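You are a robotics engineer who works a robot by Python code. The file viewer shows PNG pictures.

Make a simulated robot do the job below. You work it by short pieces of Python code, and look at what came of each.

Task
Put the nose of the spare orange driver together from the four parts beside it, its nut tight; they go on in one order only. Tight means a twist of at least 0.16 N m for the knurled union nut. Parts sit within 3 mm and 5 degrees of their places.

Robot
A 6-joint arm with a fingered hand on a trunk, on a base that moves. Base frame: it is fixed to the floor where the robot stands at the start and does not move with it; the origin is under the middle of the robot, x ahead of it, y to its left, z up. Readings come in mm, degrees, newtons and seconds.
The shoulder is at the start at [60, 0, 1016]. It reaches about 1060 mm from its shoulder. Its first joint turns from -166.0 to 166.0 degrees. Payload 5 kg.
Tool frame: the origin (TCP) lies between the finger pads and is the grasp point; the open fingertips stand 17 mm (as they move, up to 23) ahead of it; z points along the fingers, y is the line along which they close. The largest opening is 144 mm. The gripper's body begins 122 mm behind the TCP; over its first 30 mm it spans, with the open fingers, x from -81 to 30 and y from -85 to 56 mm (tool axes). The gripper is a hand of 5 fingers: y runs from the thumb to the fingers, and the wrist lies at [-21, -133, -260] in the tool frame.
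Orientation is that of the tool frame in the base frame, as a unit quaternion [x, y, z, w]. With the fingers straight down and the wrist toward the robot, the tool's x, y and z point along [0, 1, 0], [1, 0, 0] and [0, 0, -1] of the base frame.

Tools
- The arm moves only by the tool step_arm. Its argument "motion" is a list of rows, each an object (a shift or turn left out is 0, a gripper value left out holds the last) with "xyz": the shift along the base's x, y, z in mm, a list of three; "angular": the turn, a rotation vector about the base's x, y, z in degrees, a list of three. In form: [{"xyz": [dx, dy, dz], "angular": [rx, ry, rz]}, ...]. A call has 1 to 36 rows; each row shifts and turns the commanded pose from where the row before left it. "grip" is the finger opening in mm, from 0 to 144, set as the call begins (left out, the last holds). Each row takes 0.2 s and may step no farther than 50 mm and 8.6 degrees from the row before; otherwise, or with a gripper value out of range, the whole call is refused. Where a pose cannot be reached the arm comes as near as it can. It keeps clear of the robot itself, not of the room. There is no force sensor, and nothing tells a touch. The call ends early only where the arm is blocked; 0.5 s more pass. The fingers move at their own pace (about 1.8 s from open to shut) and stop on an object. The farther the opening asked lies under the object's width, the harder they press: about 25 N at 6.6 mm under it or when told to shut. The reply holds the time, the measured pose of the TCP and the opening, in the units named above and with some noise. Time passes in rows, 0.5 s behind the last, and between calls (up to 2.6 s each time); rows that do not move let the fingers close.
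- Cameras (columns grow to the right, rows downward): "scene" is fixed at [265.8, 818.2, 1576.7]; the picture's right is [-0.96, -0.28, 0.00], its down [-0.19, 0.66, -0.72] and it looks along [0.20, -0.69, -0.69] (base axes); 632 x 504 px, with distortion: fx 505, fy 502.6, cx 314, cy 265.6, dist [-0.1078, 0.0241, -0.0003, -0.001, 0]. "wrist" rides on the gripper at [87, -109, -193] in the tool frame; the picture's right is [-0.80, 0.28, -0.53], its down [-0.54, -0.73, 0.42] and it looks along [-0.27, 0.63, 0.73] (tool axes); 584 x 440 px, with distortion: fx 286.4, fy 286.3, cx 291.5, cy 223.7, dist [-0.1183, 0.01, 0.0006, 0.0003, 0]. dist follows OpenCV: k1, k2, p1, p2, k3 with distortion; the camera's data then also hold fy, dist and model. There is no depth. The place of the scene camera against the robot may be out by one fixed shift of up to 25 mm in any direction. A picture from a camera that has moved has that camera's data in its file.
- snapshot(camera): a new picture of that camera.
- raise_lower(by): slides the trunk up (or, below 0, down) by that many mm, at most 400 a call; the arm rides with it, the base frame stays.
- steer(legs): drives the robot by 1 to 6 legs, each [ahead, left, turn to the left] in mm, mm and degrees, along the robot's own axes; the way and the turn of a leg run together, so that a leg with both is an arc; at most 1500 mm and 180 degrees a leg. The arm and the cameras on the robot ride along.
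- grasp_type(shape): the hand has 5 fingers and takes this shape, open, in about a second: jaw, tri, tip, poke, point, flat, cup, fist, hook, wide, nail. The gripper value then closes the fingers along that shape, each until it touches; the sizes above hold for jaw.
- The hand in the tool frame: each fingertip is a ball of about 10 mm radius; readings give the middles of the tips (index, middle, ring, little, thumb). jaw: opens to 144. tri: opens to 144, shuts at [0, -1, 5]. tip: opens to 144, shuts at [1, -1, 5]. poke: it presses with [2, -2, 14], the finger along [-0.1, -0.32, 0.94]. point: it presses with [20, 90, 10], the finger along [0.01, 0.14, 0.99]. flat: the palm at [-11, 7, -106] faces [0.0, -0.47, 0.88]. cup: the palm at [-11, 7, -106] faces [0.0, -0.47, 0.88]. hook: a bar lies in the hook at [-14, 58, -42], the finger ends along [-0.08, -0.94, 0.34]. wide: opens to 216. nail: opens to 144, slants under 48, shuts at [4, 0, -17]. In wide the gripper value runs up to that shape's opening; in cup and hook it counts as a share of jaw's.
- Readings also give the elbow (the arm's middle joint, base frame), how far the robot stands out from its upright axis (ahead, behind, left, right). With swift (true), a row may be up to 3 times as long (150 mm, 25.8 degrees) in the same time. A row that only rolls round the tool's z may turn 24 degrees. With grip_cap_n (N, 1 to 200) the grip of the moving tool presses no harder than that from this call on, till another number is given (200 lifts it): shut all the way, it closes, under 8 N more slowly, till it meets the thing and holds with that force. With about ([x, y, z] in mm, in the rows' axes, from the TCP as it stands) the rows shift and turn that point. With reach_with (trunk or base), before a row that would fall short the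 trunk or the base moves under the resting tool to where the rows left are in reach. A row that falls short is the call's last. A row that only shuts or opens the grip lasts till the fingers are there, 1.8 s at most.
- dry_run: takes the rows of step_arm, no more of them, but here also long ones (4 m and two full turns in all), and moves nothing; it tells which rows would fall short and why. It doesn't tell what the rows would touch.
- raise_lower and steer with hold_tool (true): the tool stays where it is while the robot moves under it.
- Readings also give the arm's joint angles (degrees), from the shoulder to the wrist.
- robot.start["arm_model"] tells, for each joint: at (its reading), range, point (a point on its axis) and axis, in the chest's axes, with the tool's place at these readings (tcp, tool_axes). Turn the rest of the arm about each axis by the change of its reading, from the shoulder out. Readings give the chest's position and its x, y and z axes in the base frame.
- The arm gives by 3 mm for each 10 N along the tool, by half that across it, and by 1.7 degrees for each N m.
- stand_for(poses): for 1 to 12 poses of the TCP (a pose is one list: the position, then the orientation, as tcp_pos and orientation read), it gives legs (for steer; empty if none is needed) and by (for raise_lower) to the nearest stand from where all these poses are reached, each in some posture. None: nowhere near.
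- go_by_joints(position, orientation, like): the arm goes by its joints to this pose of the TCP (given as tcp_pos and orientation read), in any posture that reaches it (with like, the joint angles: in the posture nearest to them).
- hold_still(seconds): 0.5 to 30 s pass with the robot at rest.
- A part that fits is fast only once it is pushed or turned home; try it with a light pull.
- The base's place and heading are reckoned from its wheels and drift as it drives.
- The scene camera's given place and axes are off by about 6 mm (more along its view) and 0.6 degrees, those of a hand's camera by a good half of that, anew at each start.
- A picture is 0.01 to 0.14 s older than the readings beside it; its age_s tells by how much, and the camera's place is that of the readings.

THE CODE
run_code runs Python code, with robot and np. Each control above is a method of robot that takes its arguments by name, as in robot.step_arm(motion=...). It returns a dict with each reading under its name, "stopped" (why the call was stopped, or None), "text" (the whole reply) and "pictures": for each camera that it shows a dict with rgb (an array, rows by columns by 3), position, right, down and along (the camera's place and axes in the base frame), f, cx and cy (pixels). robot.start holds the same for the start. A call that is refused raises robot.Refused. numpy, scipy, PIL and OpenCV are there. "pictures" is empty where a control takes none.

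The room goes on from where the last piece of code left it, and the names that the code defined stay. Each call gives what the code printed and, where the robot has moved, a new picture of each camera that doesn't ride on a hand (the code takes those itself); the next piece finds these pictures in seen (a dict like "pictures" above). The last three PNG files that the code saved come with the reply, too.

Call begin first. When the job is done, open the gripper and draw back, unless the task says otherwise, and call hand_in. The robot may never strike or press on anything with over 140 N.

Request:
begin()

```text
The code runs in /workdir/runs/start0.
clock: 0.0
tcp_pos: [529.7, -97.7, 1152.0]
orientation: [0.707, 0.707, -0.001, 0.0]
opening: 143.5
shape: jaw
fingertips: [[8.9, 81.8, 5.0], [-15.5, 81.9, 6.2], [-38.9, 83.6, -0.4], [-60.9, 79.7, -25.8], [-0.1, -82.5, 2.9]]
joint angles: [19.5, -14.9, 0.0, 104.0, -4.0, 66.0, -41.7]
elbow: [10.2, 18.4, 1370.7]
trunk travel left (down, up): [-425.0, 165.0]
robot x, y, heading: [-2.2, -0.0, 0.1]
stands out: [637.0, 319.0, 319.0, 319.0]
chest position: [0.5, -0.9, 1016.0]
chest axes: [[1.0, 0.0, -0.0004], [0.0, 1.0, -0.0002], [0.0004, 0.0002, 1.0]]
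at 0 s; pictures: scene
```

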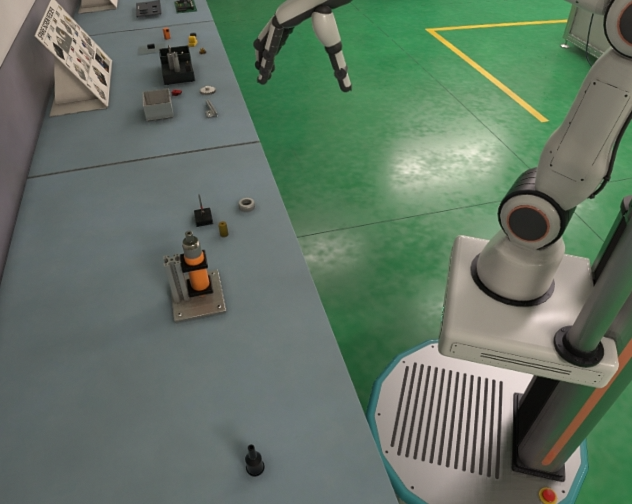

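```python
import json, cv2
from PIL import Image
s=robot.start
for k,v in s.items():
    if k!='pictures': print(k, v)
p=s['pictures']['scene']
print({k:v for k,v in p.items() if k!='rgb'})
r=robot.snapshot(camera='wrist')
w=r['pictures']['wrist']
print({k:v for k,v in w.items() if k!='rgb'})
Image.fromarray(w['rgb']).save('w.png')
im=Image.fromarray(p['rgb'])
im.crop((140,170,290,340)).resize((900,1020),Image.BICUBIC).save('c.png')
im.crop((210,420,300,490)).resize((900,700),Image.BICUBIC).save('c2.png')
```

```text
stopped None
text clock: 0.0
tcp_pos: [529.7, -97.7, 1152.0]
orientation: [0.707, 0.707, -0.001, 0.0]
opening: 143.5
shape: jaw
fingertips: [[8.9, 81.8, 5.0], [-15.5, 81.9, 6.2], [-38.9, 83.6, -0.4], [-60.9, 79.7, -25.8], [-0.1, -82.5, 2.9]]
joint angles: [19.5, -14.9, 0.0, 104.0, -4.0, 66.0, -41.7]
elbow: [10.2, 18.4, 1370.7]
trunk travel left (down, up): [-425.0, 165.0]
robot x, y, heading: [-2.2, -0.0, 0.1]
stands out: [637.0, 319.0, 319.0, 319.0]
chest position: [0.5, -0.9, 1016.0]
chest axes: [[1.0, 0.0, -0.0004], [0.0, 1.0, -0.0002], [0.0004, 0.0002, 1.0]]
clock 0.0
tcp_pos [529.7, -97.7, 1152.0]
orientation [0.707, 0.707, -0.001, 0.0]
opening 143.5
shape jaw
fingertips [[8.9, 81.8, 5.0], [-15.5, 81.9, 6.2], [-38.9, 83.6, -0.4], [-60.9, 79.7, -25.8], [-0.1, -82.5, 2.9]]
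joint angles [19.5, -14.9, 0.0, 104.0, -4.0, 66.0, -41.7]
elbow [10.2, 18.4, 1370.7]
trunk travel left (down, up) [-425.0, 165.0]
robot x, y, heading [-2.2, -0.0, 0.1]
stands out [637.0, 319.0, 319.0, 319.0]
chest position [0.5, -0.9, 1016.0]
chest axes [[1.0, 0.0, -0.0004], [0.0, 1.0, -0.0002], [0.0004, 0.0002, 1.0]]
arm_model {'at': [19.5, -14.92, 0.0, 104.04, -4.03, 66.01, -41.65], 'range': [[-164.0, 164.0], [-84.0, 118.0], [0.0, 0.0], [2.0, 147.0], [-164.0, 164.0], [-164.0, 164.0], [-172.0, 172.0]], 'point': [[59.7, -0.2, -171.4], [59.6, -0.2, 0.3], [33.8, 8.9, 102.8], [9.3, 17.5, 352.1], [132.4, -26.1, 393.3], [395.4, -119.2, 397.7], [437.5, -119.2, 341.8]], 'axis': [[0.0004, 0.0002, -1.0], [0.3337, 0.9427, 0.0003], [0.0, 0.0, 0.0], [0.3337, 0.9427, 0.0003], [0.9425, -0.3337, 0.0157], [0.7606, 0.6471, -0.0527], [0.6022, 0.0001, -0.7984]], 'slides': [False, False, False, False, False, False, False], 'tcp': [528.8, -97.9, 137.5], 'tool_axes': [[0.0, 1.0, 0.0001], [1.0, 0.0, 0.0004], [0.0004, 0.0001, -1.0]]}
{'position': array([ 265.8,  818.2, 1576.7]), 'right': array([-0.96, -0.28,  0.  ]), 'down': array([-0.194 ,  0.6649, -0.7213]), 'along': array([ 0.202 , -0.6924, -0.6926]), 'f': 505.0, 'cx': 314.0, 'cy': 265.6, 'fy': 502.6, 'dist': array([-0.1078,  0.0241, -0.0003, -0.001 ,  0.    ]), 'model': 'radial', 'age_s': 0.038}
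{'position': array([ 420.7,  -10. , 1344.8]), 'right': array([ 0.2835, -0.7961,  0.5347]), 'down': array([-0.7252, -0.5428, -0.4237]), 'along': array([ 0.6274, -0.2676, -0.7312]), 'f': 286.4, 'cx': 291.5, 'cy': 223.7, 'fy': 286.3, 'dist': array([-0.1183,  0.01  ,  0.0006,  0.0003,  0.    ]), 'model': 'radial', 'age_s': 0.016}
at 0 s; pictures: w.png, c.png, c2.png
```

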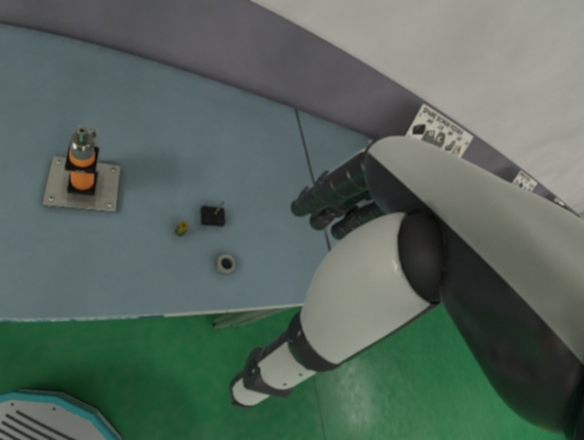

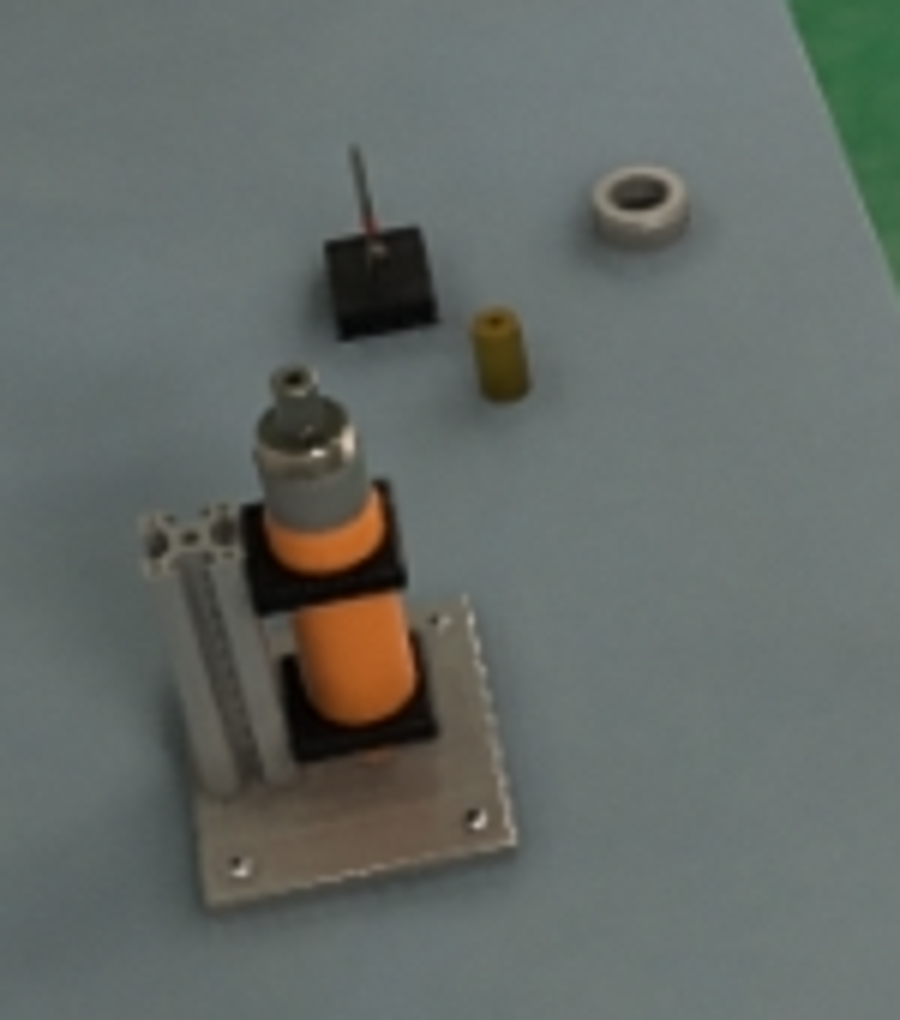

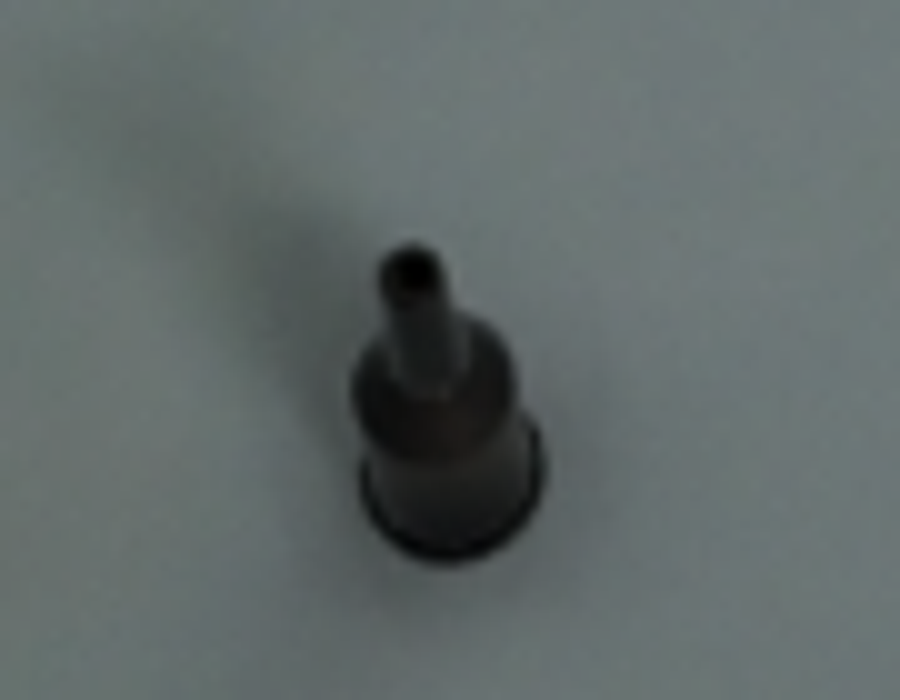

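```python
from scipy.spatial.transform import Rotation as Rot
def K(c): return np.array([[c['f'],0,c['cx']],[0,c['fy'],c['cy']],[0,0,1.]])
def Rc(c):
    M=np.array([c['right'],c['down'],c['along']],float).T
    u,_,vt=np.linalg.svd(M); return u@vt
def ray(c,uv):
    n=cv2.undistortPointsIter(np.array([[uv]],float),K(c),np.array(c['dist'],float),None,None,(3,100,1e-9))[0,0]
    d=Rc(c)@np.array([n[0],n[1],1.]); return np.array(c['position'],float),d/np.linalg.norm(d)
def proj(c,P):
    P=np.atleast_2d(np.array(P,float)); X=(P-np.array(c['position']))@Rc(c)
    uv,_=cv2.projectPoints(X,np.zeros(3),np.zeros(3),K(c),np.array(c['dist'],float)); return uv[:,0]
def tri(obs):
    A=np.zeros((3,3));b=np.zeros(3);rs=[]
    for c,uv in obs:
        o,d=ray(c,uv);M=np.eye(3)-np.outer(d,d);A+=M;b+=M@o;rs.append((o,M))
    P=np.linalg.solve(A,b); return P,[round(float(np.linalg.norm(M@(P-o))),1) for o,M in rs]
def onz(c,uv,z):
    o,d=ray(c,uv); return o+d*(z-o[2])/d[2]
S0=p;W0=w
np.set_printoptions(precision=2,suppress=True)
for n,a,b in [('nut',(246.5,202),(226,263)),('spring top',(222.7,223.5),(181,227)),('chuck',(189,233.5),(82,131)),('bit top',(199,194.5),(222,204)),('plate c',(226,311),(43,205))]:
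    print(n,tri([(S0,a),(W0,b)]))
Image.fromarray(w['rgb']).crop((30,100,280,300)).resize((1250,1000),Image.BICUBIC).save('c.png')
Image.fromarray(p['rgb']).crop((20,0,250,140)).resize((1380,840),Image.BICUBIC).save('c2.png')
```

```text
nut (array([ 696.47, -100.56,  825.28]), [11.7, 11.7])
spring top (array([706.85,  11.93, 840.47]), [13.8, 13.8])
chuck (array([676.92, 201.42, 971.86]), [10.9, 10.9])
bit top (array([781.29, -29.87, 876.33]), [14.7, 14.7])
plate c (array([610.09, 230.82, 810.78]), [10.7, 10.7])
at 0 s; pictures: c.png, c2.png
```

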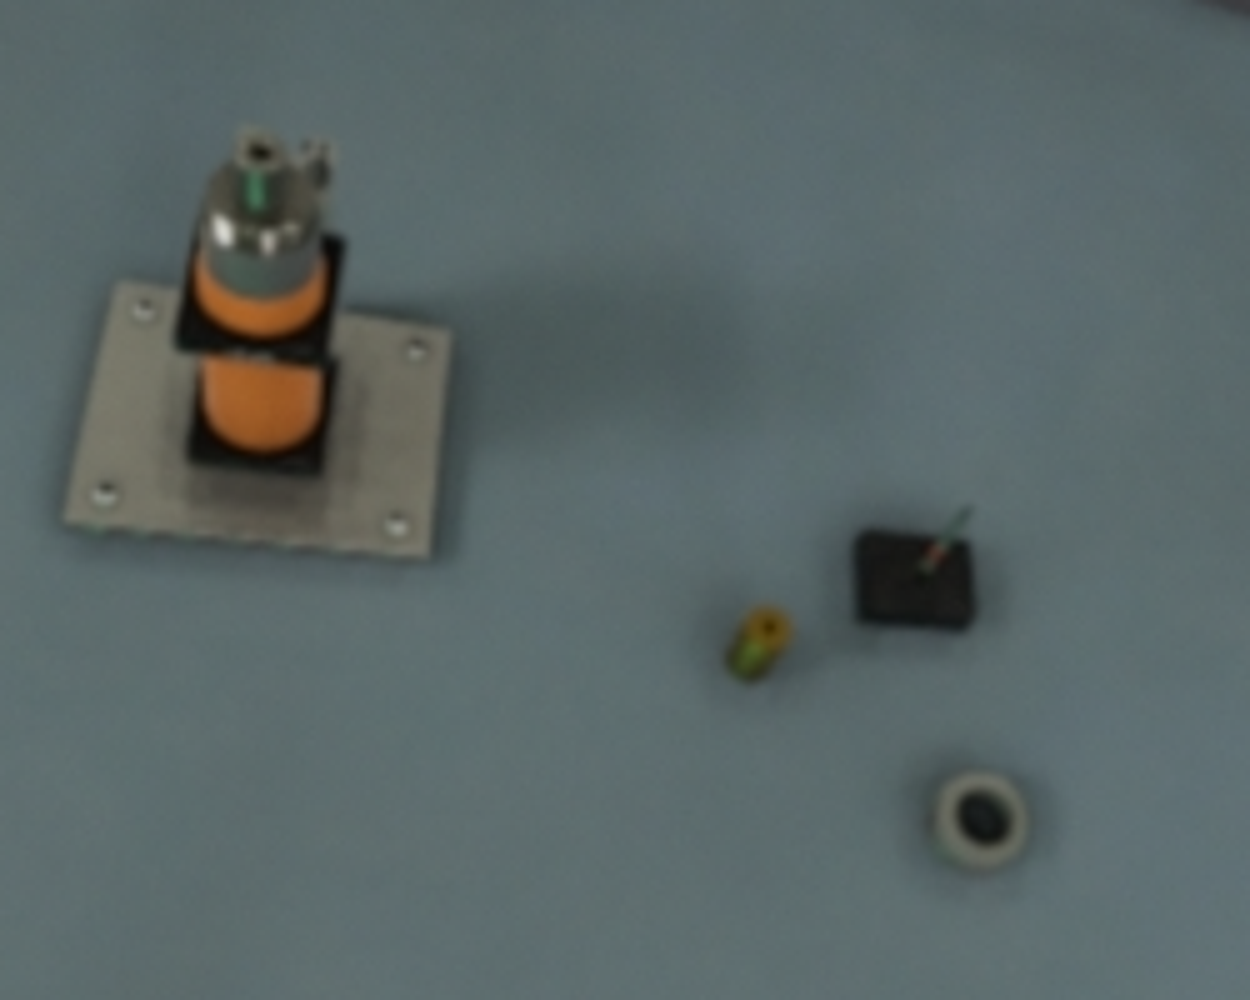

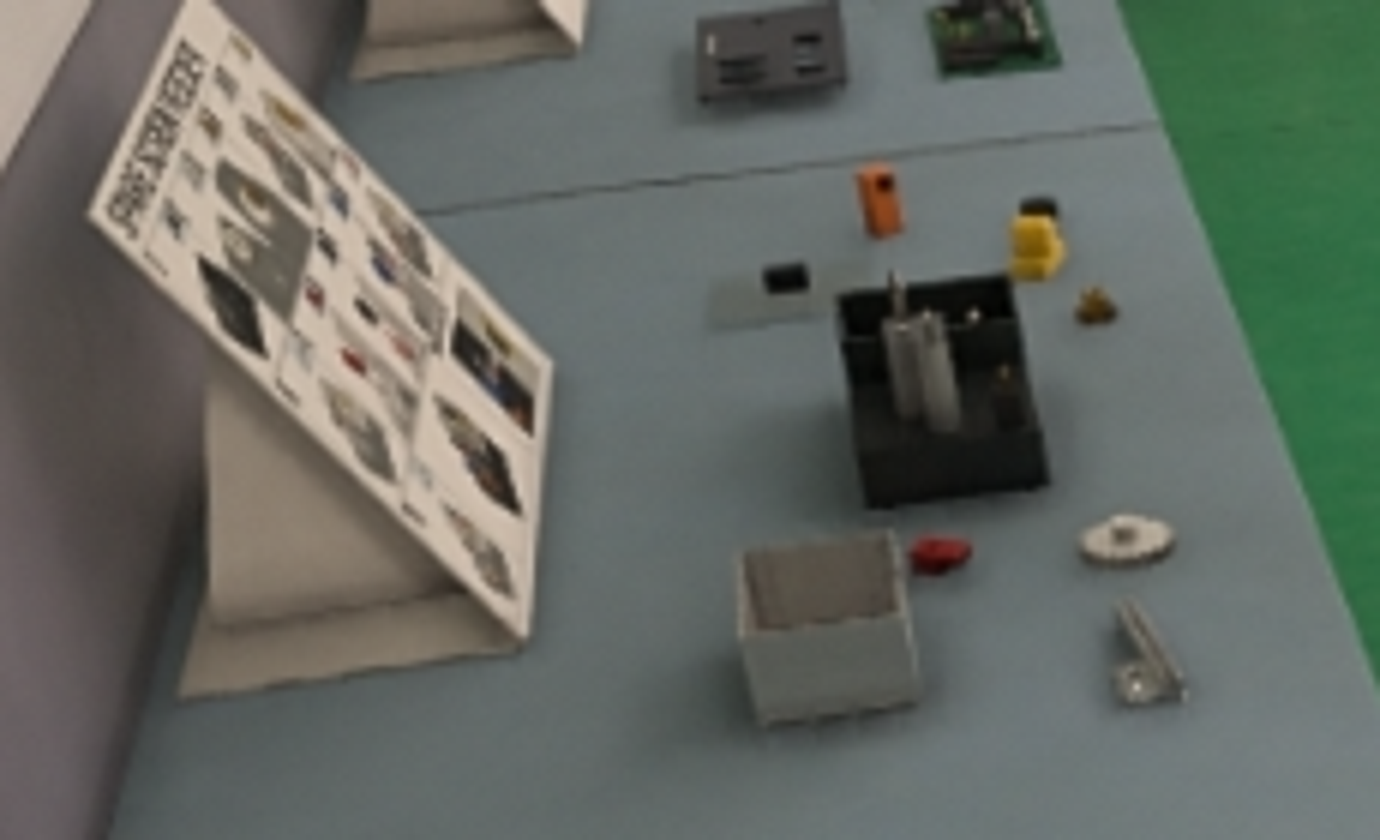

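```python
import pickle
LOG=[]
last=dict(robot.start)
def upd(r):
    global last
    last=r; return r
def pose(r=None):
    r=r or last
    return np.array(r['tcp_pos'],float),Rot.from_quat(r['orientation'])
R0=Rot.from_matrix(np.array([[0,1,0],[1,0,0],[0,0,-1.]]).T)
def rows_to(P,R,P1=None,R1=None,step=30,ast=6):
    if P1 is None: P1,R1=pose()
    d=np.array(P,float)-P1; rv=np.degrees((R*R1.inv()).as_rotvec())
    n=max(1,int(np.ceil(max(np.linalg.norm(d)/step,np.linalg.norm(rv)/ast))))
    return [{'xyz':(d/n).tolist(),'angular':(rv/n).tolist()} for _ in range(n)]
def run(rows,**kw):
    r=None
    for i in range(0,len(rows),36):
        r=upd(robot.step_arm(motion=rows[i:i+36],**kw))
        if r['stopped']: print('STOPPED',r['stopped']); break
    return r
def goto(P,R=None,step=30,ast=6,**kw):
    if R is None: R=pose()[1]
    r=run(rows_to(P,R,step=step,ast=ast),**kw)
    p_,R_=pose()
    print('at',p_,'err',p_-np.array(P),'ang',np.degrees((R_*R.inv()).as_rotvec()),'open',r['opening'])
    return r
def snap(cam='wrist'):
    r=upd(robot.snapshot(camera=cam)); c=dict(r['pictures'][cam]); c['tcp']=np.array(r['tcp_pos']); c['q']=np.array(r['orientation']); c['cam']=cam
    c['tips']=np.array(r['fingertips']); c['opening']=r['opening']; c['joints']=r['joint angles']
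    LOG.append(c); c['id']=len(LOG)-1; return c
def save(c,name,box=None,k=2):
    im=Image.fromarray(c['rgb'] if isinstance(c,dict) else c)
    if box: im=im.crop(box)
    im.resize((im.width*k,im.height*k),Image.BICUBIC).save(name)
r=robot.snapshot(camera='wrist'); print(r.keys())
w0=snap()
print(robot.dry_run(motion=rows_to([530,100,1150],R0))['text'])
goto([530,100,1150],R0)
w1=snap(); save(w1,'a.png')
goto([530,330,1150],R0)
w2=snap(); save(w2,'b.png')
print(last['text'])
```

```text
dict_keys(['stopped', 'text', 'taken', 'pictures'])
Traceback (most recent call last):
  File "code3", line 38, in <module>
    w0=snap()
  File "code3", line 30, in snap
    r=upd(robot.snapshot(camera=cam)); c=dict(r['pictures'][cam]); c['tcp']=np.array(r['tcp_pos']); c['q']=np.array(r['orientation']); c['cam']=cam
                                                                                     ~^^^^^^^^^^^
KeyError: 'tcp_pos'
at 0 s; pictures: none, as the robot has not moved
```

```python
print(r['text'],r['taken'])
last=dict(robot.start)
def snap(cam='wrist'):
    r=robot.snapshot(camera=cam); c=dict(r['pictures'][cam]); r=last
    c['tcp']=np.array(r['tcp_pos']); c['q']=np.array(r['orientation']); c['cam']=cam
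    c['tips']=np.array(r['fingertips']); c['opening']=r['opening']; c['joints']=r['joint angles']
    LOG.append(c); c['id']=len(LOG)-1; return c
w0=snap()
print(robot.dry_run(motion=rows_to([530,100,1150],R0))['text'])
goto([530,100,1150],R0)
w1=snap(); save(w1,'a.png')
goto([530,330,1150],R0)
w2=snap(); save(w2,'b.png')
print(last['text']); print(last.keys(), last['pictures'].keys())
```

```text
taken 
every row is in reach
fingertips at the last pose, as now bent (base frame): [[610.0, 109.0, 1146.0], [611.0, 84.0, 1145.0], [612.0, 61.0, 1151.0], [609.0, 39.0, 1177.0], [446.0, 100.0, 1148.0]]
at [ 529.1  100.3 1151.1] err [-0.9  0.3  1.1] ang [-0.08  0.08  0.  ] open 143.5
at [ 531.3  330.7 1149.2] err [ 1.3  0.7 -0.8] ang [-0.24  0.08 -0.16] open 143.5
clock: 4.6
tcp_pos: [531.3, 330.7, 1149.2]
orientation: [0.708, 0.706, -0.002, 0.001]
opening: 143.5
shape: jaw
fingertips: [[8.9, 81.8, 5.0], [-15.5, 81.9, 6.2], [-38.9, 83.6, -0.4], [-60.9, 79.7, -25.8], [-0.1, -82.5, 2.9]]
joint angles: [-42.6, 1.2, 0.0, 88.5, -48.3, 75.6, 27.6]
elbow: [95.2, 32.0, 1368.5]
joints allow a turn about the tool's z of: [70.0, -140.0]
trunk travel left (down, up): [-425.0, 165.0]
robot x, y, heading: [-2.2, -0.0, 0.1]
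stands out: [638.0, 319.0, 436.0, 319.0]
chest position: [1.0, 1.7, 1015.8]
chest axes: [[1.0, -0.0001, -0.0006], [0.0001, 1.0, -0.0013], [0.0006, 0.0013, 1.0]]
dict_keys(['stopped', 'text', 'clock', 'tcp_pos', 'orientation', 'opening', 'shape', 'fingertips', 'joint angles', 'elbow', "joints allow a turn about the tool's z of", 'trunk travel left (down, up)', 'robot x, y, heading', 'stands out', 'chest position', 'chest axes', 'pictures']) dict_keys([])
at 5 s; pictures: scene, a.png, b.png
```

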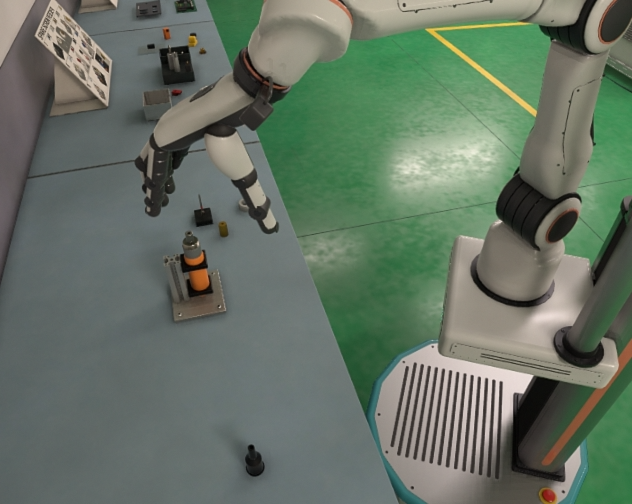

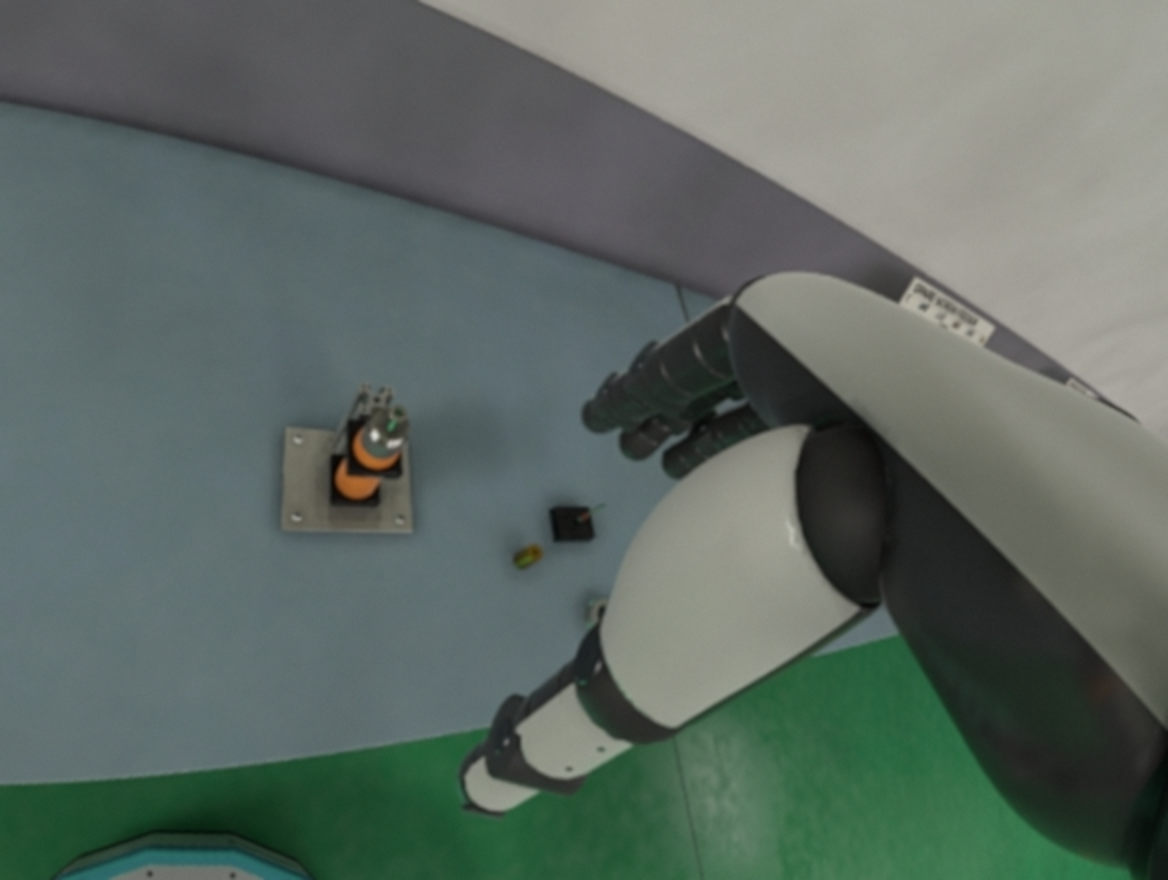

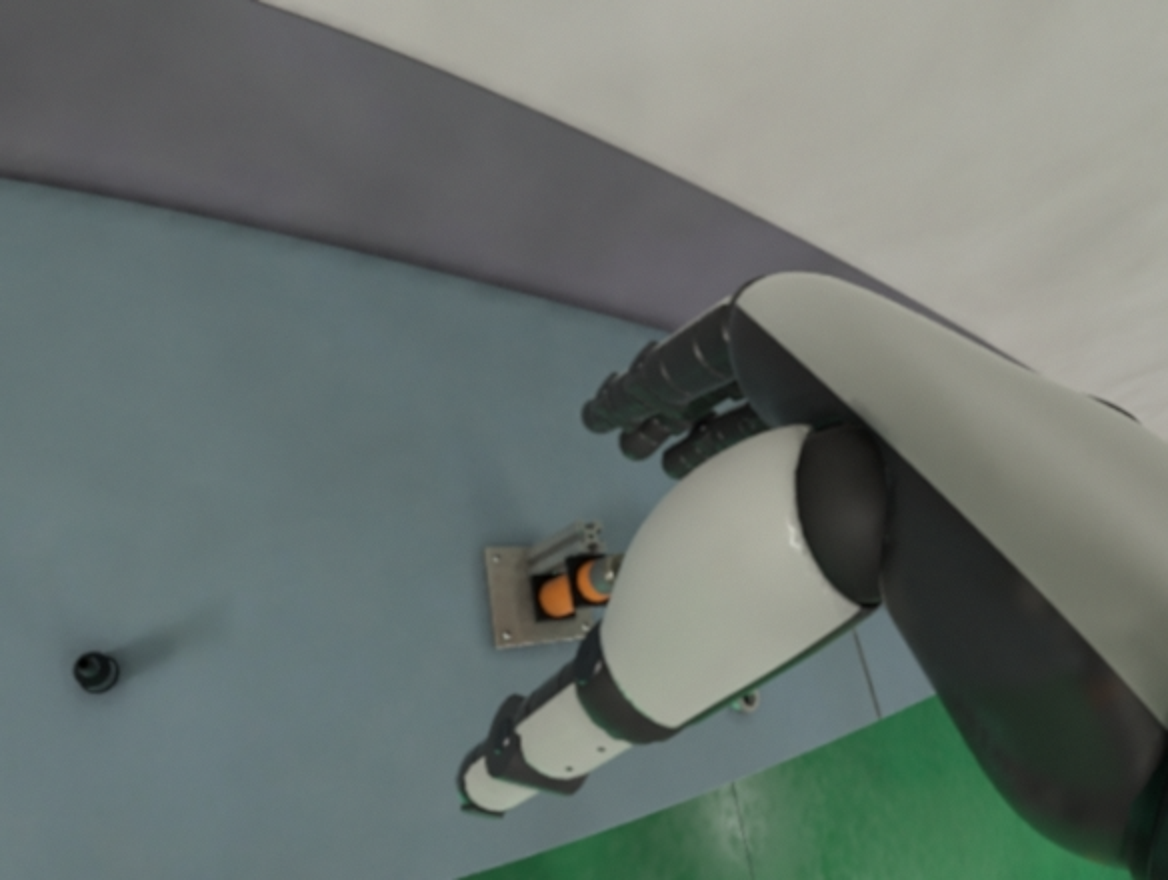

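```python
for n,obs in [('bolt near-left',[(W0,(51,198.6)),(w1,(148.3,258.5)),(w2,(253,318))]),
  ('bolt far-left',[(W0,(58.6,161.8)),(w1,(148.7,219.5)),(w2,(248,279.5))]),
  ('bolt near-right',[(W0,(109.3,205)),(w1,(200,259.5))]),
  ('chuck',[(W0,(82,130.3)),(w1,(199.5,206.5))]),
  ('spring',[(W0,(183.6,225)),(w1,(268,275.5))]),
  ('bit',[(W0,(224,201.5)),(w1,(302,252.5))]),
  ('nut',[(W0,(226.5,263.5)),(w2,(373.5,350))]),
  ]:
    P,e=tri(obs); print(n,P,e,proj(S0,P))
print(tri([(w2,(44,331.5)),(S0,(251.2,447))]))
for c in (W0,w1,w2):
    P,R=(c['tcp'],Rot.from_quat(c['q'])) if 'tcp' in c else pose(robot.start)
    print(R.inv().apply(c['position']-P), R.inv().as_matrix()@Rc(c))
```

```text
bolt near-left [614.99 225.52 811.74] [0.9, 0.5, 1.0] [[229.72 310.16]]
bolt far-left [681.61 267.11 812.04] [1.0, 0.5, 0.7] [[190.61 317.97]]
bolt near-right [666.41 143.52 809.86] [0.0, 0.0] [[222.73 278.04]]
chuck [663.02 197.25 974.09] [0.3, 0.3] [[201.63 235.8 ]]
spring [699.63   9.04 837.13] [0.0, 0.0] [[231.59 227.28]]
bit [770.23 -30.51 875.58] [1.0, 1.0] [[208.65 199.09]]
nut [ 685.72 -103.7   813.55] [2.9, 2.9] [[255.66 207.94]]
(array([441.41, 512.32, 875.25]), [9.5, 9.5])
[  87.43 -109.27 -192.77] [[-0.8  -0.54 -0.27]
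 [ 0.28 -0.72  0.63]
 [-0.53  0.43  0.73]]
[  86.43 -108.37 -190.97] [[-0.8  -0.54 -0.27]
 [ 0.28 -0.73  0.63]
 [-0.53  0.42  0.73]]
[  87.78 -111.02 -190.92] [[-0.79 -0.54 -0.27]
 [ 0.28 -0.72  0.63]
 [-0.54  0.42  0.73]]
at 5 s; pictures: none, as the robot has not moved
```

```python
Z=[{'xyz':[0,0,0]}]
out=[];outs=[]
for sh in ['tip','tri']:
    r=upd(robot.grasp_type(shape=sh)); print(sh,r['fingertips'],r['opening'])
    for g in [40,10,0]:
        r=run(Z*2,grip=g); print(g,r['opening'],r['fingertips'],r['tcp_pos'])
        c=snap(); s_=snap('scene')
        out.append(np.array(Image.fromarray(c['rgb']).crop((220,180,380,340)).resize((480,480),Image.BICUBIC)))
        outs.append(np.array(Image.fromarray(s_['rgb']).crop((130,100,290,260)).resize((480,480),Image.BICUBIC)))
Image.fromarray(np.vstack([np.hstack(out[:3]),np.hstack(out[3:])])).save('a.png')
Image.fromarray(np.vstack([np.hstack(outs[:3]),np.hstack(outs[3:])])).save('b.png')
```

```text
tip [[0.1, 76.0, 4.6], [-12.2, -3.9, -59.5], [-34.9, -11.0, -72.1], [-52.4, -13.2, -80.5], [-0.1, -82.5, 2.9]] 140.0
40 38.5 [[1.0, 29.0, 6.0], [-11.9, -4.0, -67.8], [-34.7, -9.6, -79.5], [-51.7, -11.1, -87.4], [0.7, -30.8, 4.2]] [529.7, 331.0, 1148.0]
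10 10.5 [[2.4, 12.8, 4.8], [-11.2, -5.4, -68.5], [-34.9, -9.6, -80.4], [-51.1, -12.0, -89.8], [-0.2, -13.9, 2.9]] [529.7, 330.9, 1148.0]
0 0.0 [[2.6, 6.8, 5.3], [-11.5, -5.0, -74.0], [-35.1, -10.1, -84.7], [-51.2, -10.6, -93.2], [-0.7, -7.2, 3.5]] [529.7, 330.9, 1148.0]
tri [[10.1, 74.2, 6.5], [-13.3, 71.5, 5.9], [-35.2, -10.1, -80.0], [-51.7, -11.8, -89.6], [0.3, -78.7, 4.0]] 131.5
40 39.5 [[12.3, 29.1, 6.5], [-11.5, 30.1, 5.0], [-34.6, -9.7, -77.8], [-52.8, -11.8, -87.2], [0.5, -30.9, 4.1]] [529.7, 330.9, 1148.0]
10 8.6 [[12.7, 15.4, 6.2], [-12.3, 15.4, 4.3], [-35.2, -10.6, -78.8], [-50.9, -11.8, -88.2], [-0.1, -16.2, 4.0]] [529.7, 331.0, 1148.0]
0 0.2 [[11.6, 4.8, 5.2], [-12.9, 4.9, 4.3], [-34.4, -9.8, -84.1], [-50.9, -11.4, -92.7], [0.3, -5.0, 3.2]] [529.7, 330.9, 1148.0]
at 17 s; pictures: scene, a.png, b.png
```

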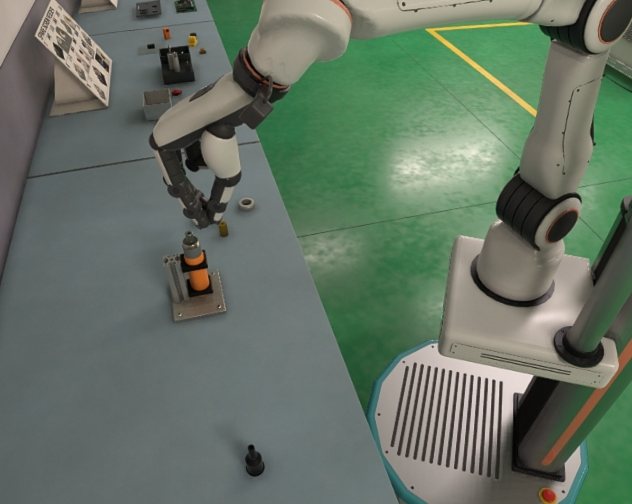

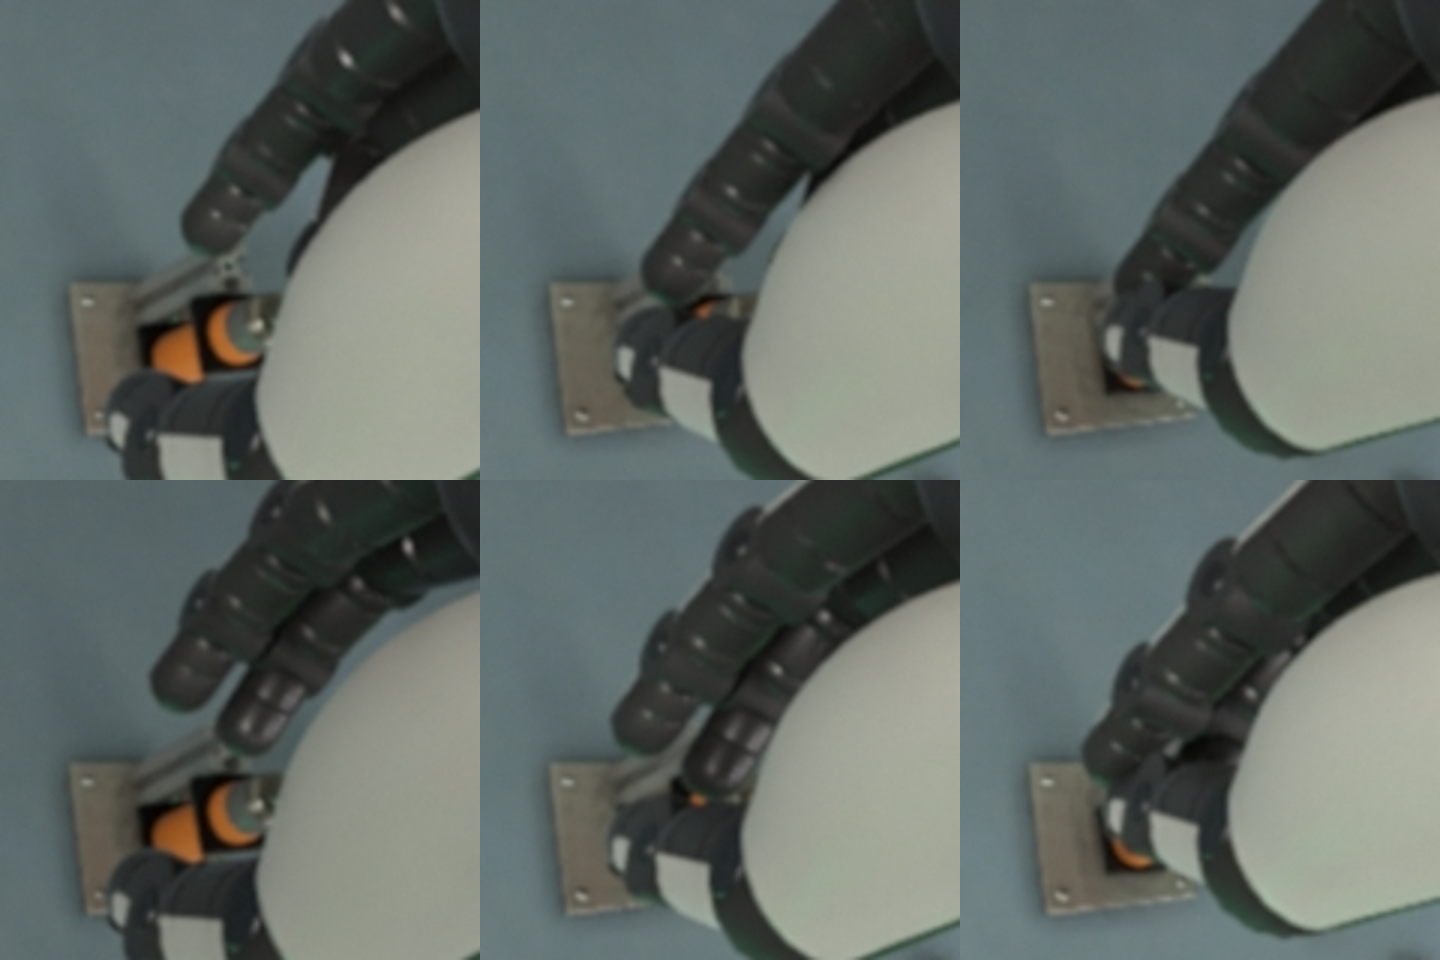

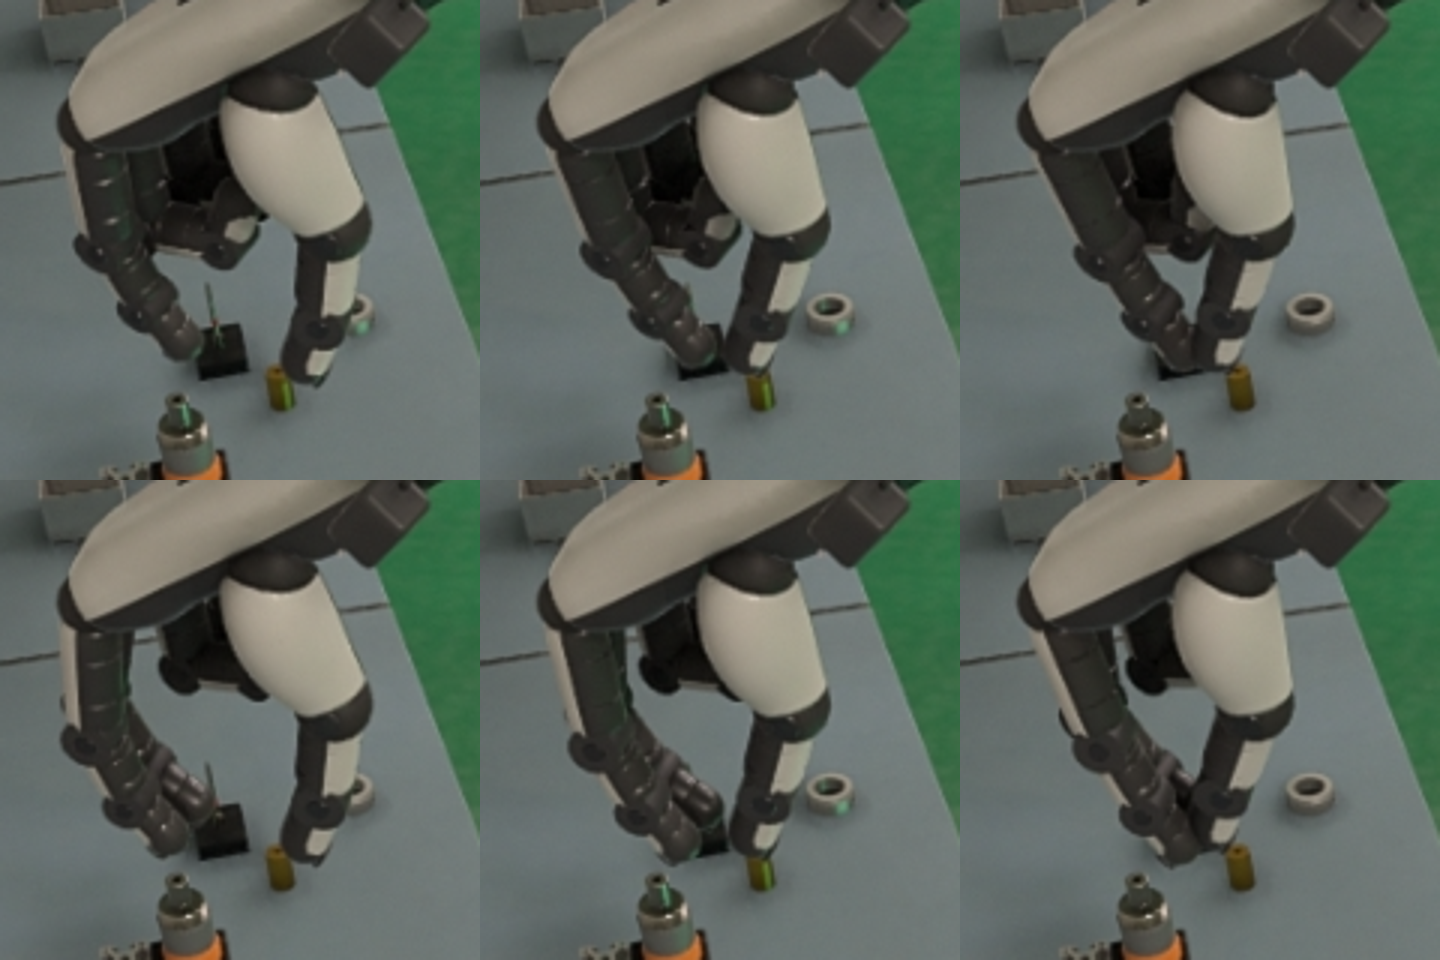

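```python
def Ry(yaw,rx=0,ry=0):
    # yaw about base z; rx, ry: tilts about the tool's own x and y
    return Rot.from_euler('z',yaw,degrees=True)*R0*Rot.from_rotvec(np.radians([rx,ry,0]))
def settle(t=1.0):
    return upd(robot.hold_still(seconds=t))
def go(P,R,step=30,ast=6,fix=1,t=1.0,quiet=False,**kw):
    P=np.array(P,float)
    r=run(rows_to(P,R,step=step,ast=ast),**kw)
    if r['stopped']: print(r['text']); raise RuntimeError('stopped')
    settle(t)
    for i in range(fix):
        p_,R_=pose()
        e=np.linalg.norm(p_-P); a=np.degrees((R_*R.inv()).magnitude())
        if (e>0.25 or a>0.2) and e<8:
            run(rows_to(P,R)); settle(t)
    p_,R_=pose()
    if not quiet: print('at',p_,'err',p_-P,'ang',np.degrees((R_*R.inv()).as_rotvec()),'open',last['opening'],last.get("joints allow a turn about the tool's z of"))
upd(robot.grasp_type(shape='tip')); run(Z,grip=70)
CH=np.array([663,197,974.])
def viewpose(T,yaw,off,rx=0,ry=0):
    R=Ry(yaw,rx,ry); return np.array(T)-R.apply(off),R
V=[]
for yaw,off in [(0,[60,0,70]),(32,[60,0,70]),(65,[60,0,70])]:
    P,R=viewpose(CH,yaw,off); 
    print(robot.dry_run(motion=rows_to(P,R))['text'][:60])
    go(P,R,fix=0); c=snap(); V.append(c); print(c['id'],proj(c,CH), R.inv().apply(c['position']-c['tcp']),pose()[1].inv().apply(c['position']-c['tcp']))
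for c,n in zip(V,'abc'): save(c,n+'.png')
```

```text
every row is in reach
fingertips at the last pose, as now be
at [ 663.6  135.5 1045.7] err [ 0.6 -1.5  1.7] ang [0.16 0.   0.  ] open 68.7 None
15 [[197.57 273.89]] [  87.8 -109.  -191.8] [  88.34 -109.   -191.55]
every row is in reach
fingertips at the last pose, as now be
at [ 695.4  146.5 1044.7] err [0.6  0.38 0.7 ] ang [ 0.06  0.1  -0.15] open 68.7 None
16 [[200.42 272.5 ]] [  87.91 -109.92 -191.2 ] [  87.94 -110.34 -190.94]
every row is in reach
fingertips at the last pose, as now be
at [ 716.6  171.9 1043.1] err [-0.78  0.26 -0.9 ] ang [0.   0.   0.18] open 68.7 None
17 [[199.59 271.91]] [  85.76 -109.5  -191.9 ] [  86.1  -109.23 -191.9 ]
at 29 s; pictures: scene, a.png, b.png, c.png
```

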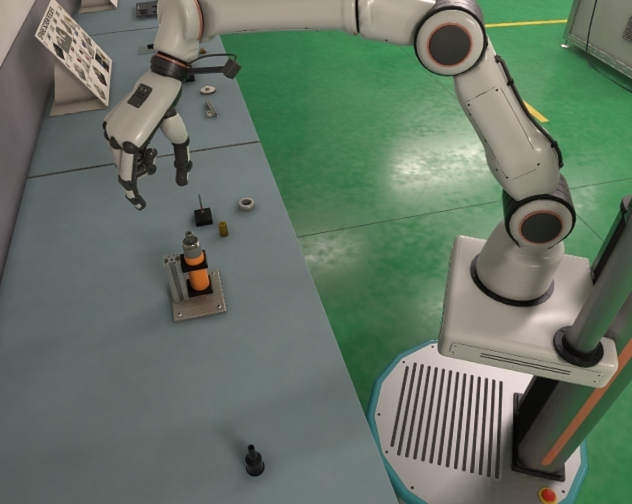

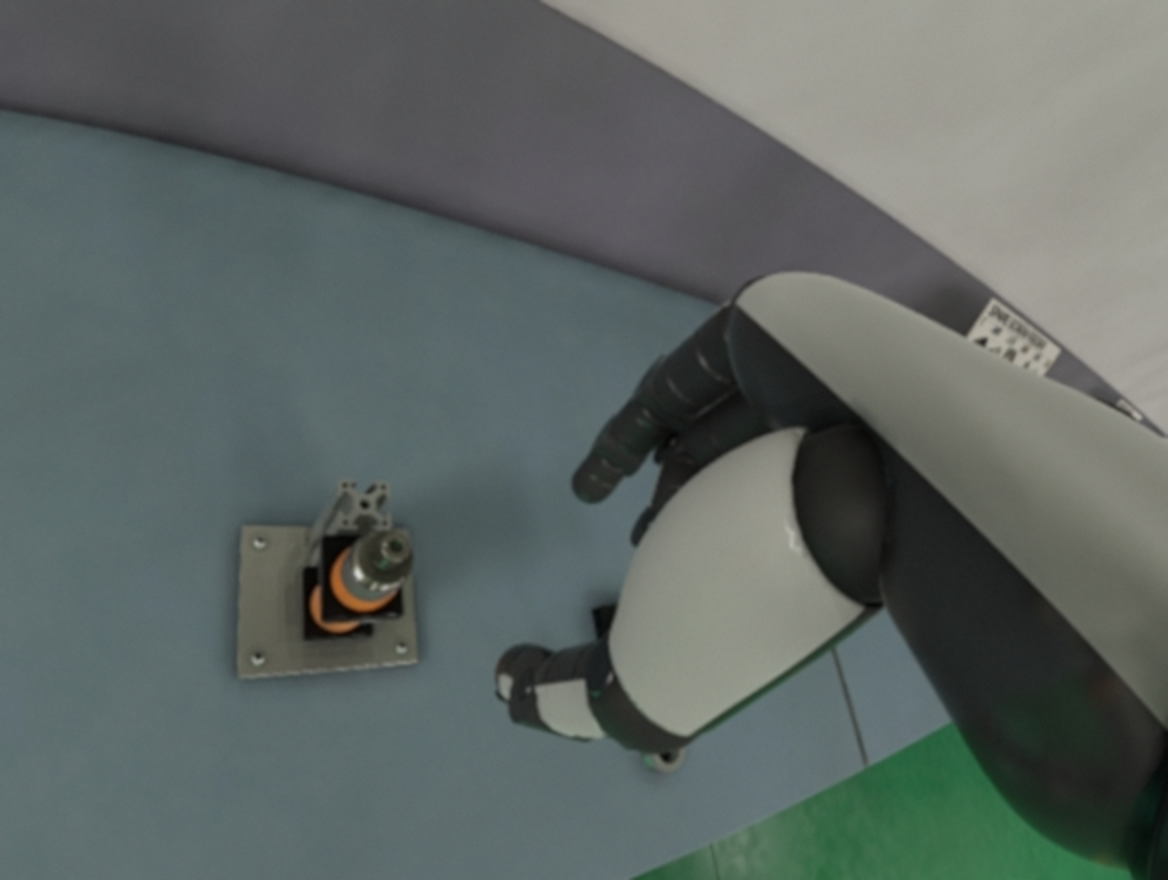

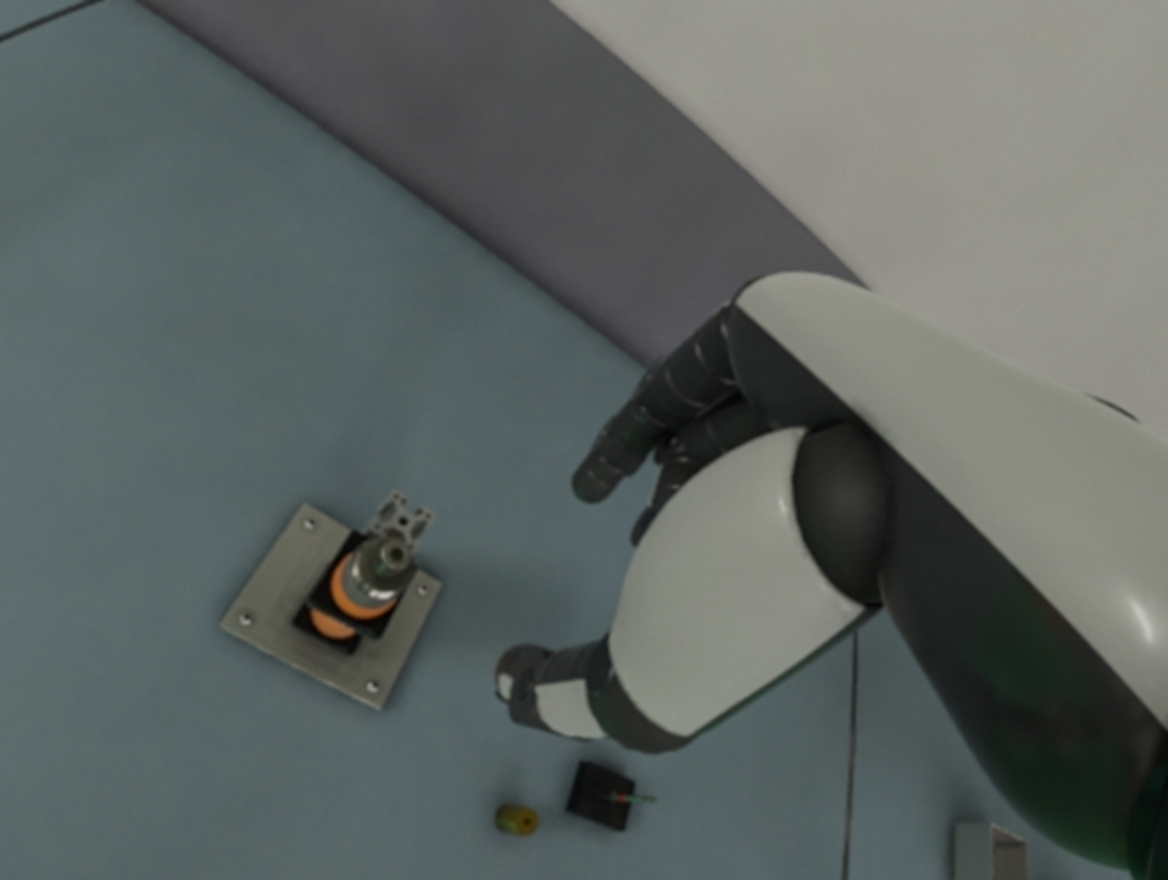

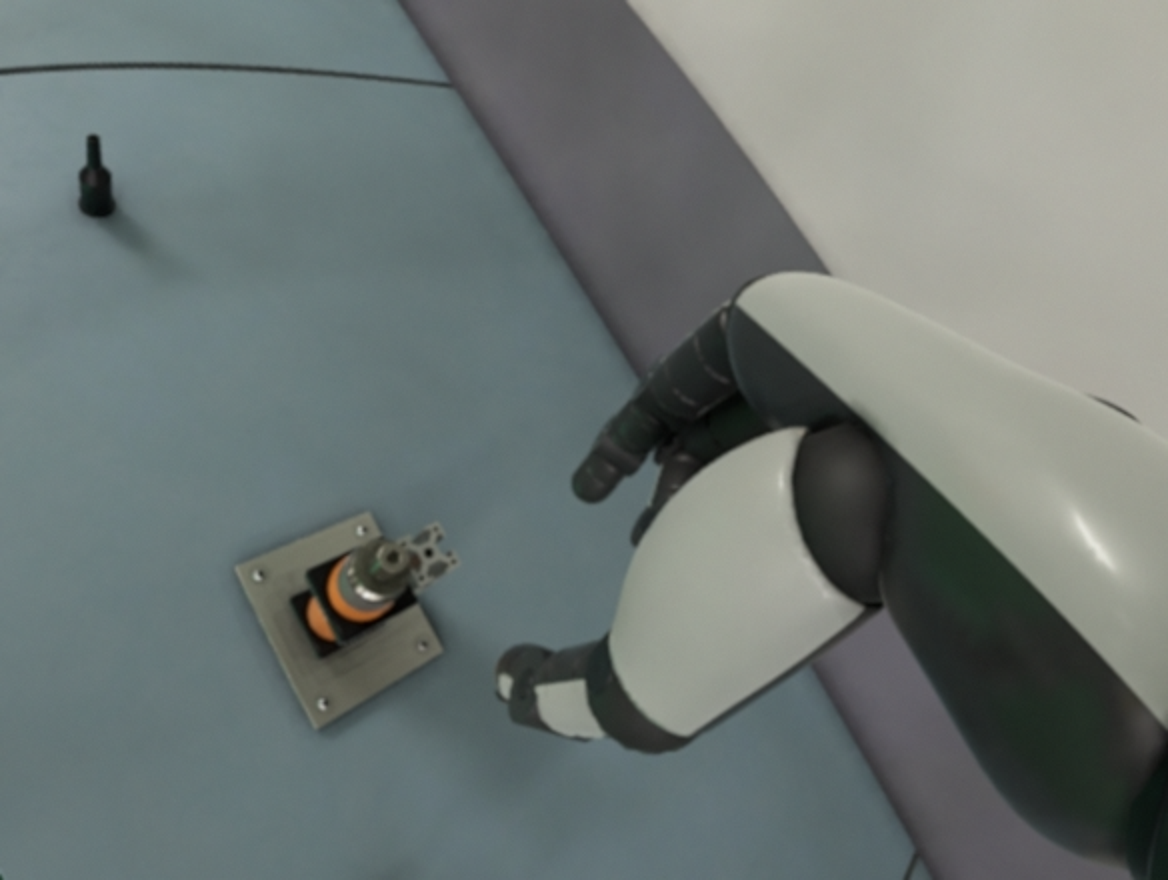

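```python
for i in range(6):
    settle(0.5); c=snap()
    print(last['tcp_pos'],last['orientation'],last['joint angles'],last['chest position'],c['position'],c['along'].round(4).tolist())
for i in range(4):
    run(Z); c=snap()
    print(last['tcp_pos'],last['orientation'],last['joint angles'],last['chest position'],c['position'],c['along'].round(4).tolist())
for i in range(4):
    run([{'xyz':[0,0,1.0]}]); c=snap()
    print(last['tcp_pos'],last['orientation'],last['joint angles'],last['chest position'],c['position'],c['along'].round(4).tolist())
print(last['text'])
```

```text
[716.5, 171.9, 1043.1] [0.215, 0.977, 0.0, 0.0] [-3.8, 29.2, 0.0, 66.3, 11.4, 81.2, -93.0] [1.6, 0.2, 1016.1] [ 592.6  108.9 1235.1] [0.5064, 0.4565, -0.7316]
[716.6, 171.9, 1043.1] [0.215, 0.977, 0.0, 0.0] [-3.8, 29.2, 0.0, 66.3, 11.4, 81.2, -93.0] [1.6, 0.2, 1016.1] [ 592.6  108.9 1235.1] [0.5064, 0.4564, -0.7316]
[716.6, 171.9, 1043.1] [0.215, 0.977, 0.0, 0.0] [-3.8, 29.2, 0.0, 66.3, 11.4, 81.2, -93.0] [1.6, 0.2, 1016.1] [ 592.6  108.9 1235.1] [0.5064, 0.4564, -0.7316]
[716.6, 171.9, 1043.1] [0.215, 0.977, 0.0, 0.0] [-3.8, 29.2, 0.0, 66.3, 11.4, 81.2, -93.0] [1.6, 0.2, 1016.1] [ 592.6  108.9 1235.1] [0.5064, 0.4564, -0.7316]
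[716.6, 171.9, 1043.1] [0.215, 0.977, 0.0, 0.0] [-3.8, 29.2, 0.0, 66.3, 11.4, 81.2, -93.0] [1.6, 0.2, 1016.1] [ 592.6  108.9 1235.1] [0.5064, 0.4564, -0.7316]
[716.6, 171.9, 1043.1] [0.215, 0.977, 0.0, 0.0] [-3.8, 29.2, 0.0, 66.3, 11.4, 81.2, -93.0] [1.6, 0.2, 1016.1] [ 592.6  108.9 1235.1] [0.5064, 0.4564, -0.7316]
[716.5, 171.9, 1043.1] [0.215, 0.977, 0.0, 0.0] [-3.8, 29.2, 0.0, 66.3, 11.4, 81.2, -93.0] [1.6, 0.2, 1016.1] [ 592.6  108.9 1235.1] [0.5064, 0.4564, -0.7316]
[716.6, 171.9, 1043.1] [0.215, 0.977, 0.0, 0.0] [-3.8, 29.2, 0.0, 66.3, 11.4, 81.2, -93.0] [1.6, 0.2, 1016.1] [ 592.6  108.9 1235.1] [0.5064, 0.4564, -0.7316]
[716.5, 171.9, 1043.1] [0.215, 0.977, 0.0, 0.0] [-3.8, 29.2, 0.0, 66.3, 11.4, 81.2, -93.0] [1.6, 0.2, 1016.1] [ 592.6  108.9 1235.1] [0.5064, 0.4565, -0.7316]
[716.6, 171.9, 1043.1] [0.215, 0.977, 0.0, 0.0] [-3.8, 29.2, 0.0, 66.3, 11.4, 81.2, -93.0] [1.6, 0.2, 1016.1] [ 592.6  108.9 1235.1] [0.5064, 0.4564, -0.7316]
[716.2, 172.1, 1043.1] [0.215, 0.977, 0.0, 0.0] [-3.8, 29.3, 0.0, 66.0, 11.3, 81.4, -92.9] [1.6, 0.2, 1016.1] [ 591.2  110.  1236.1] [0.5043, 0.4565, -0.733]
[717.3, 172.0, 1045.9] [0.215, 0.977, 0.0, 0.0] [-3.8, 29.4, 0.0, 65.9, 11.2, 81.5, -92.9] [1.6, 0.2, 1016.1] [ 591.3  109.7 1237.2] [0.5055, 0.456, -0.7324]
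[716.5, 171.3, 1047.4] [0.215, 0.977, 0.0, 0.0] [-3.8, 29.4, 0.0, 65.6, 11.1, 81.7, -92.9] [1.6, 0.2, 1016.1] [ 592.4  109.7 1239. ] [0.5061, 0.4559, -0.7321]
[716.4, 173.2, 1047.4] [0.215, 0.977, 0.0, 0.0] [-3.8, 29.3, 0.0, 65.7, 11.1, 81.8, -92.8] [1.6, 0.2, 1016.1] [ 591.9  111.1 1239.4] [0.5058, 0.4563, -0.732]
clock: 35.4
tcp_pos: [716.4, 173.2, 1047.4]
orientation: [0.215, 0.977, 0.0, 0.0]
opening: 68.7
shape: tip
fingertips: [[0.1, 45.2, 6.9], [-12.8, -4.8, -66.6], [-36.1, -10.2, -79.5], [-51.9, -12.0, -88.8], [-0.1, -46.5, 4.1]]
joint angles: [-3.8, 29.3, 0.0, 65.7, 11.1, 81.8, -92.8]
elbow: [265.6, 11.6, 1306.4]
joints allow a turn about the tool's z of: [150.0, -30.0]
trunk travel left (down, up): [-425.0, 165.0]
robot x, y, heading: [-2.2, -0.0, 0.1]
stands out: [811.0, 319.0, 319.0, 319.0]
chest position: [1.6, 0.2, 1016.1]
chest axes: [[1.0, 0.0, -0.0014], [0.0, 1.0, -0.0007], [0.0014, 0.0007, 1.0]]
at 35 s; pictures: scene
```

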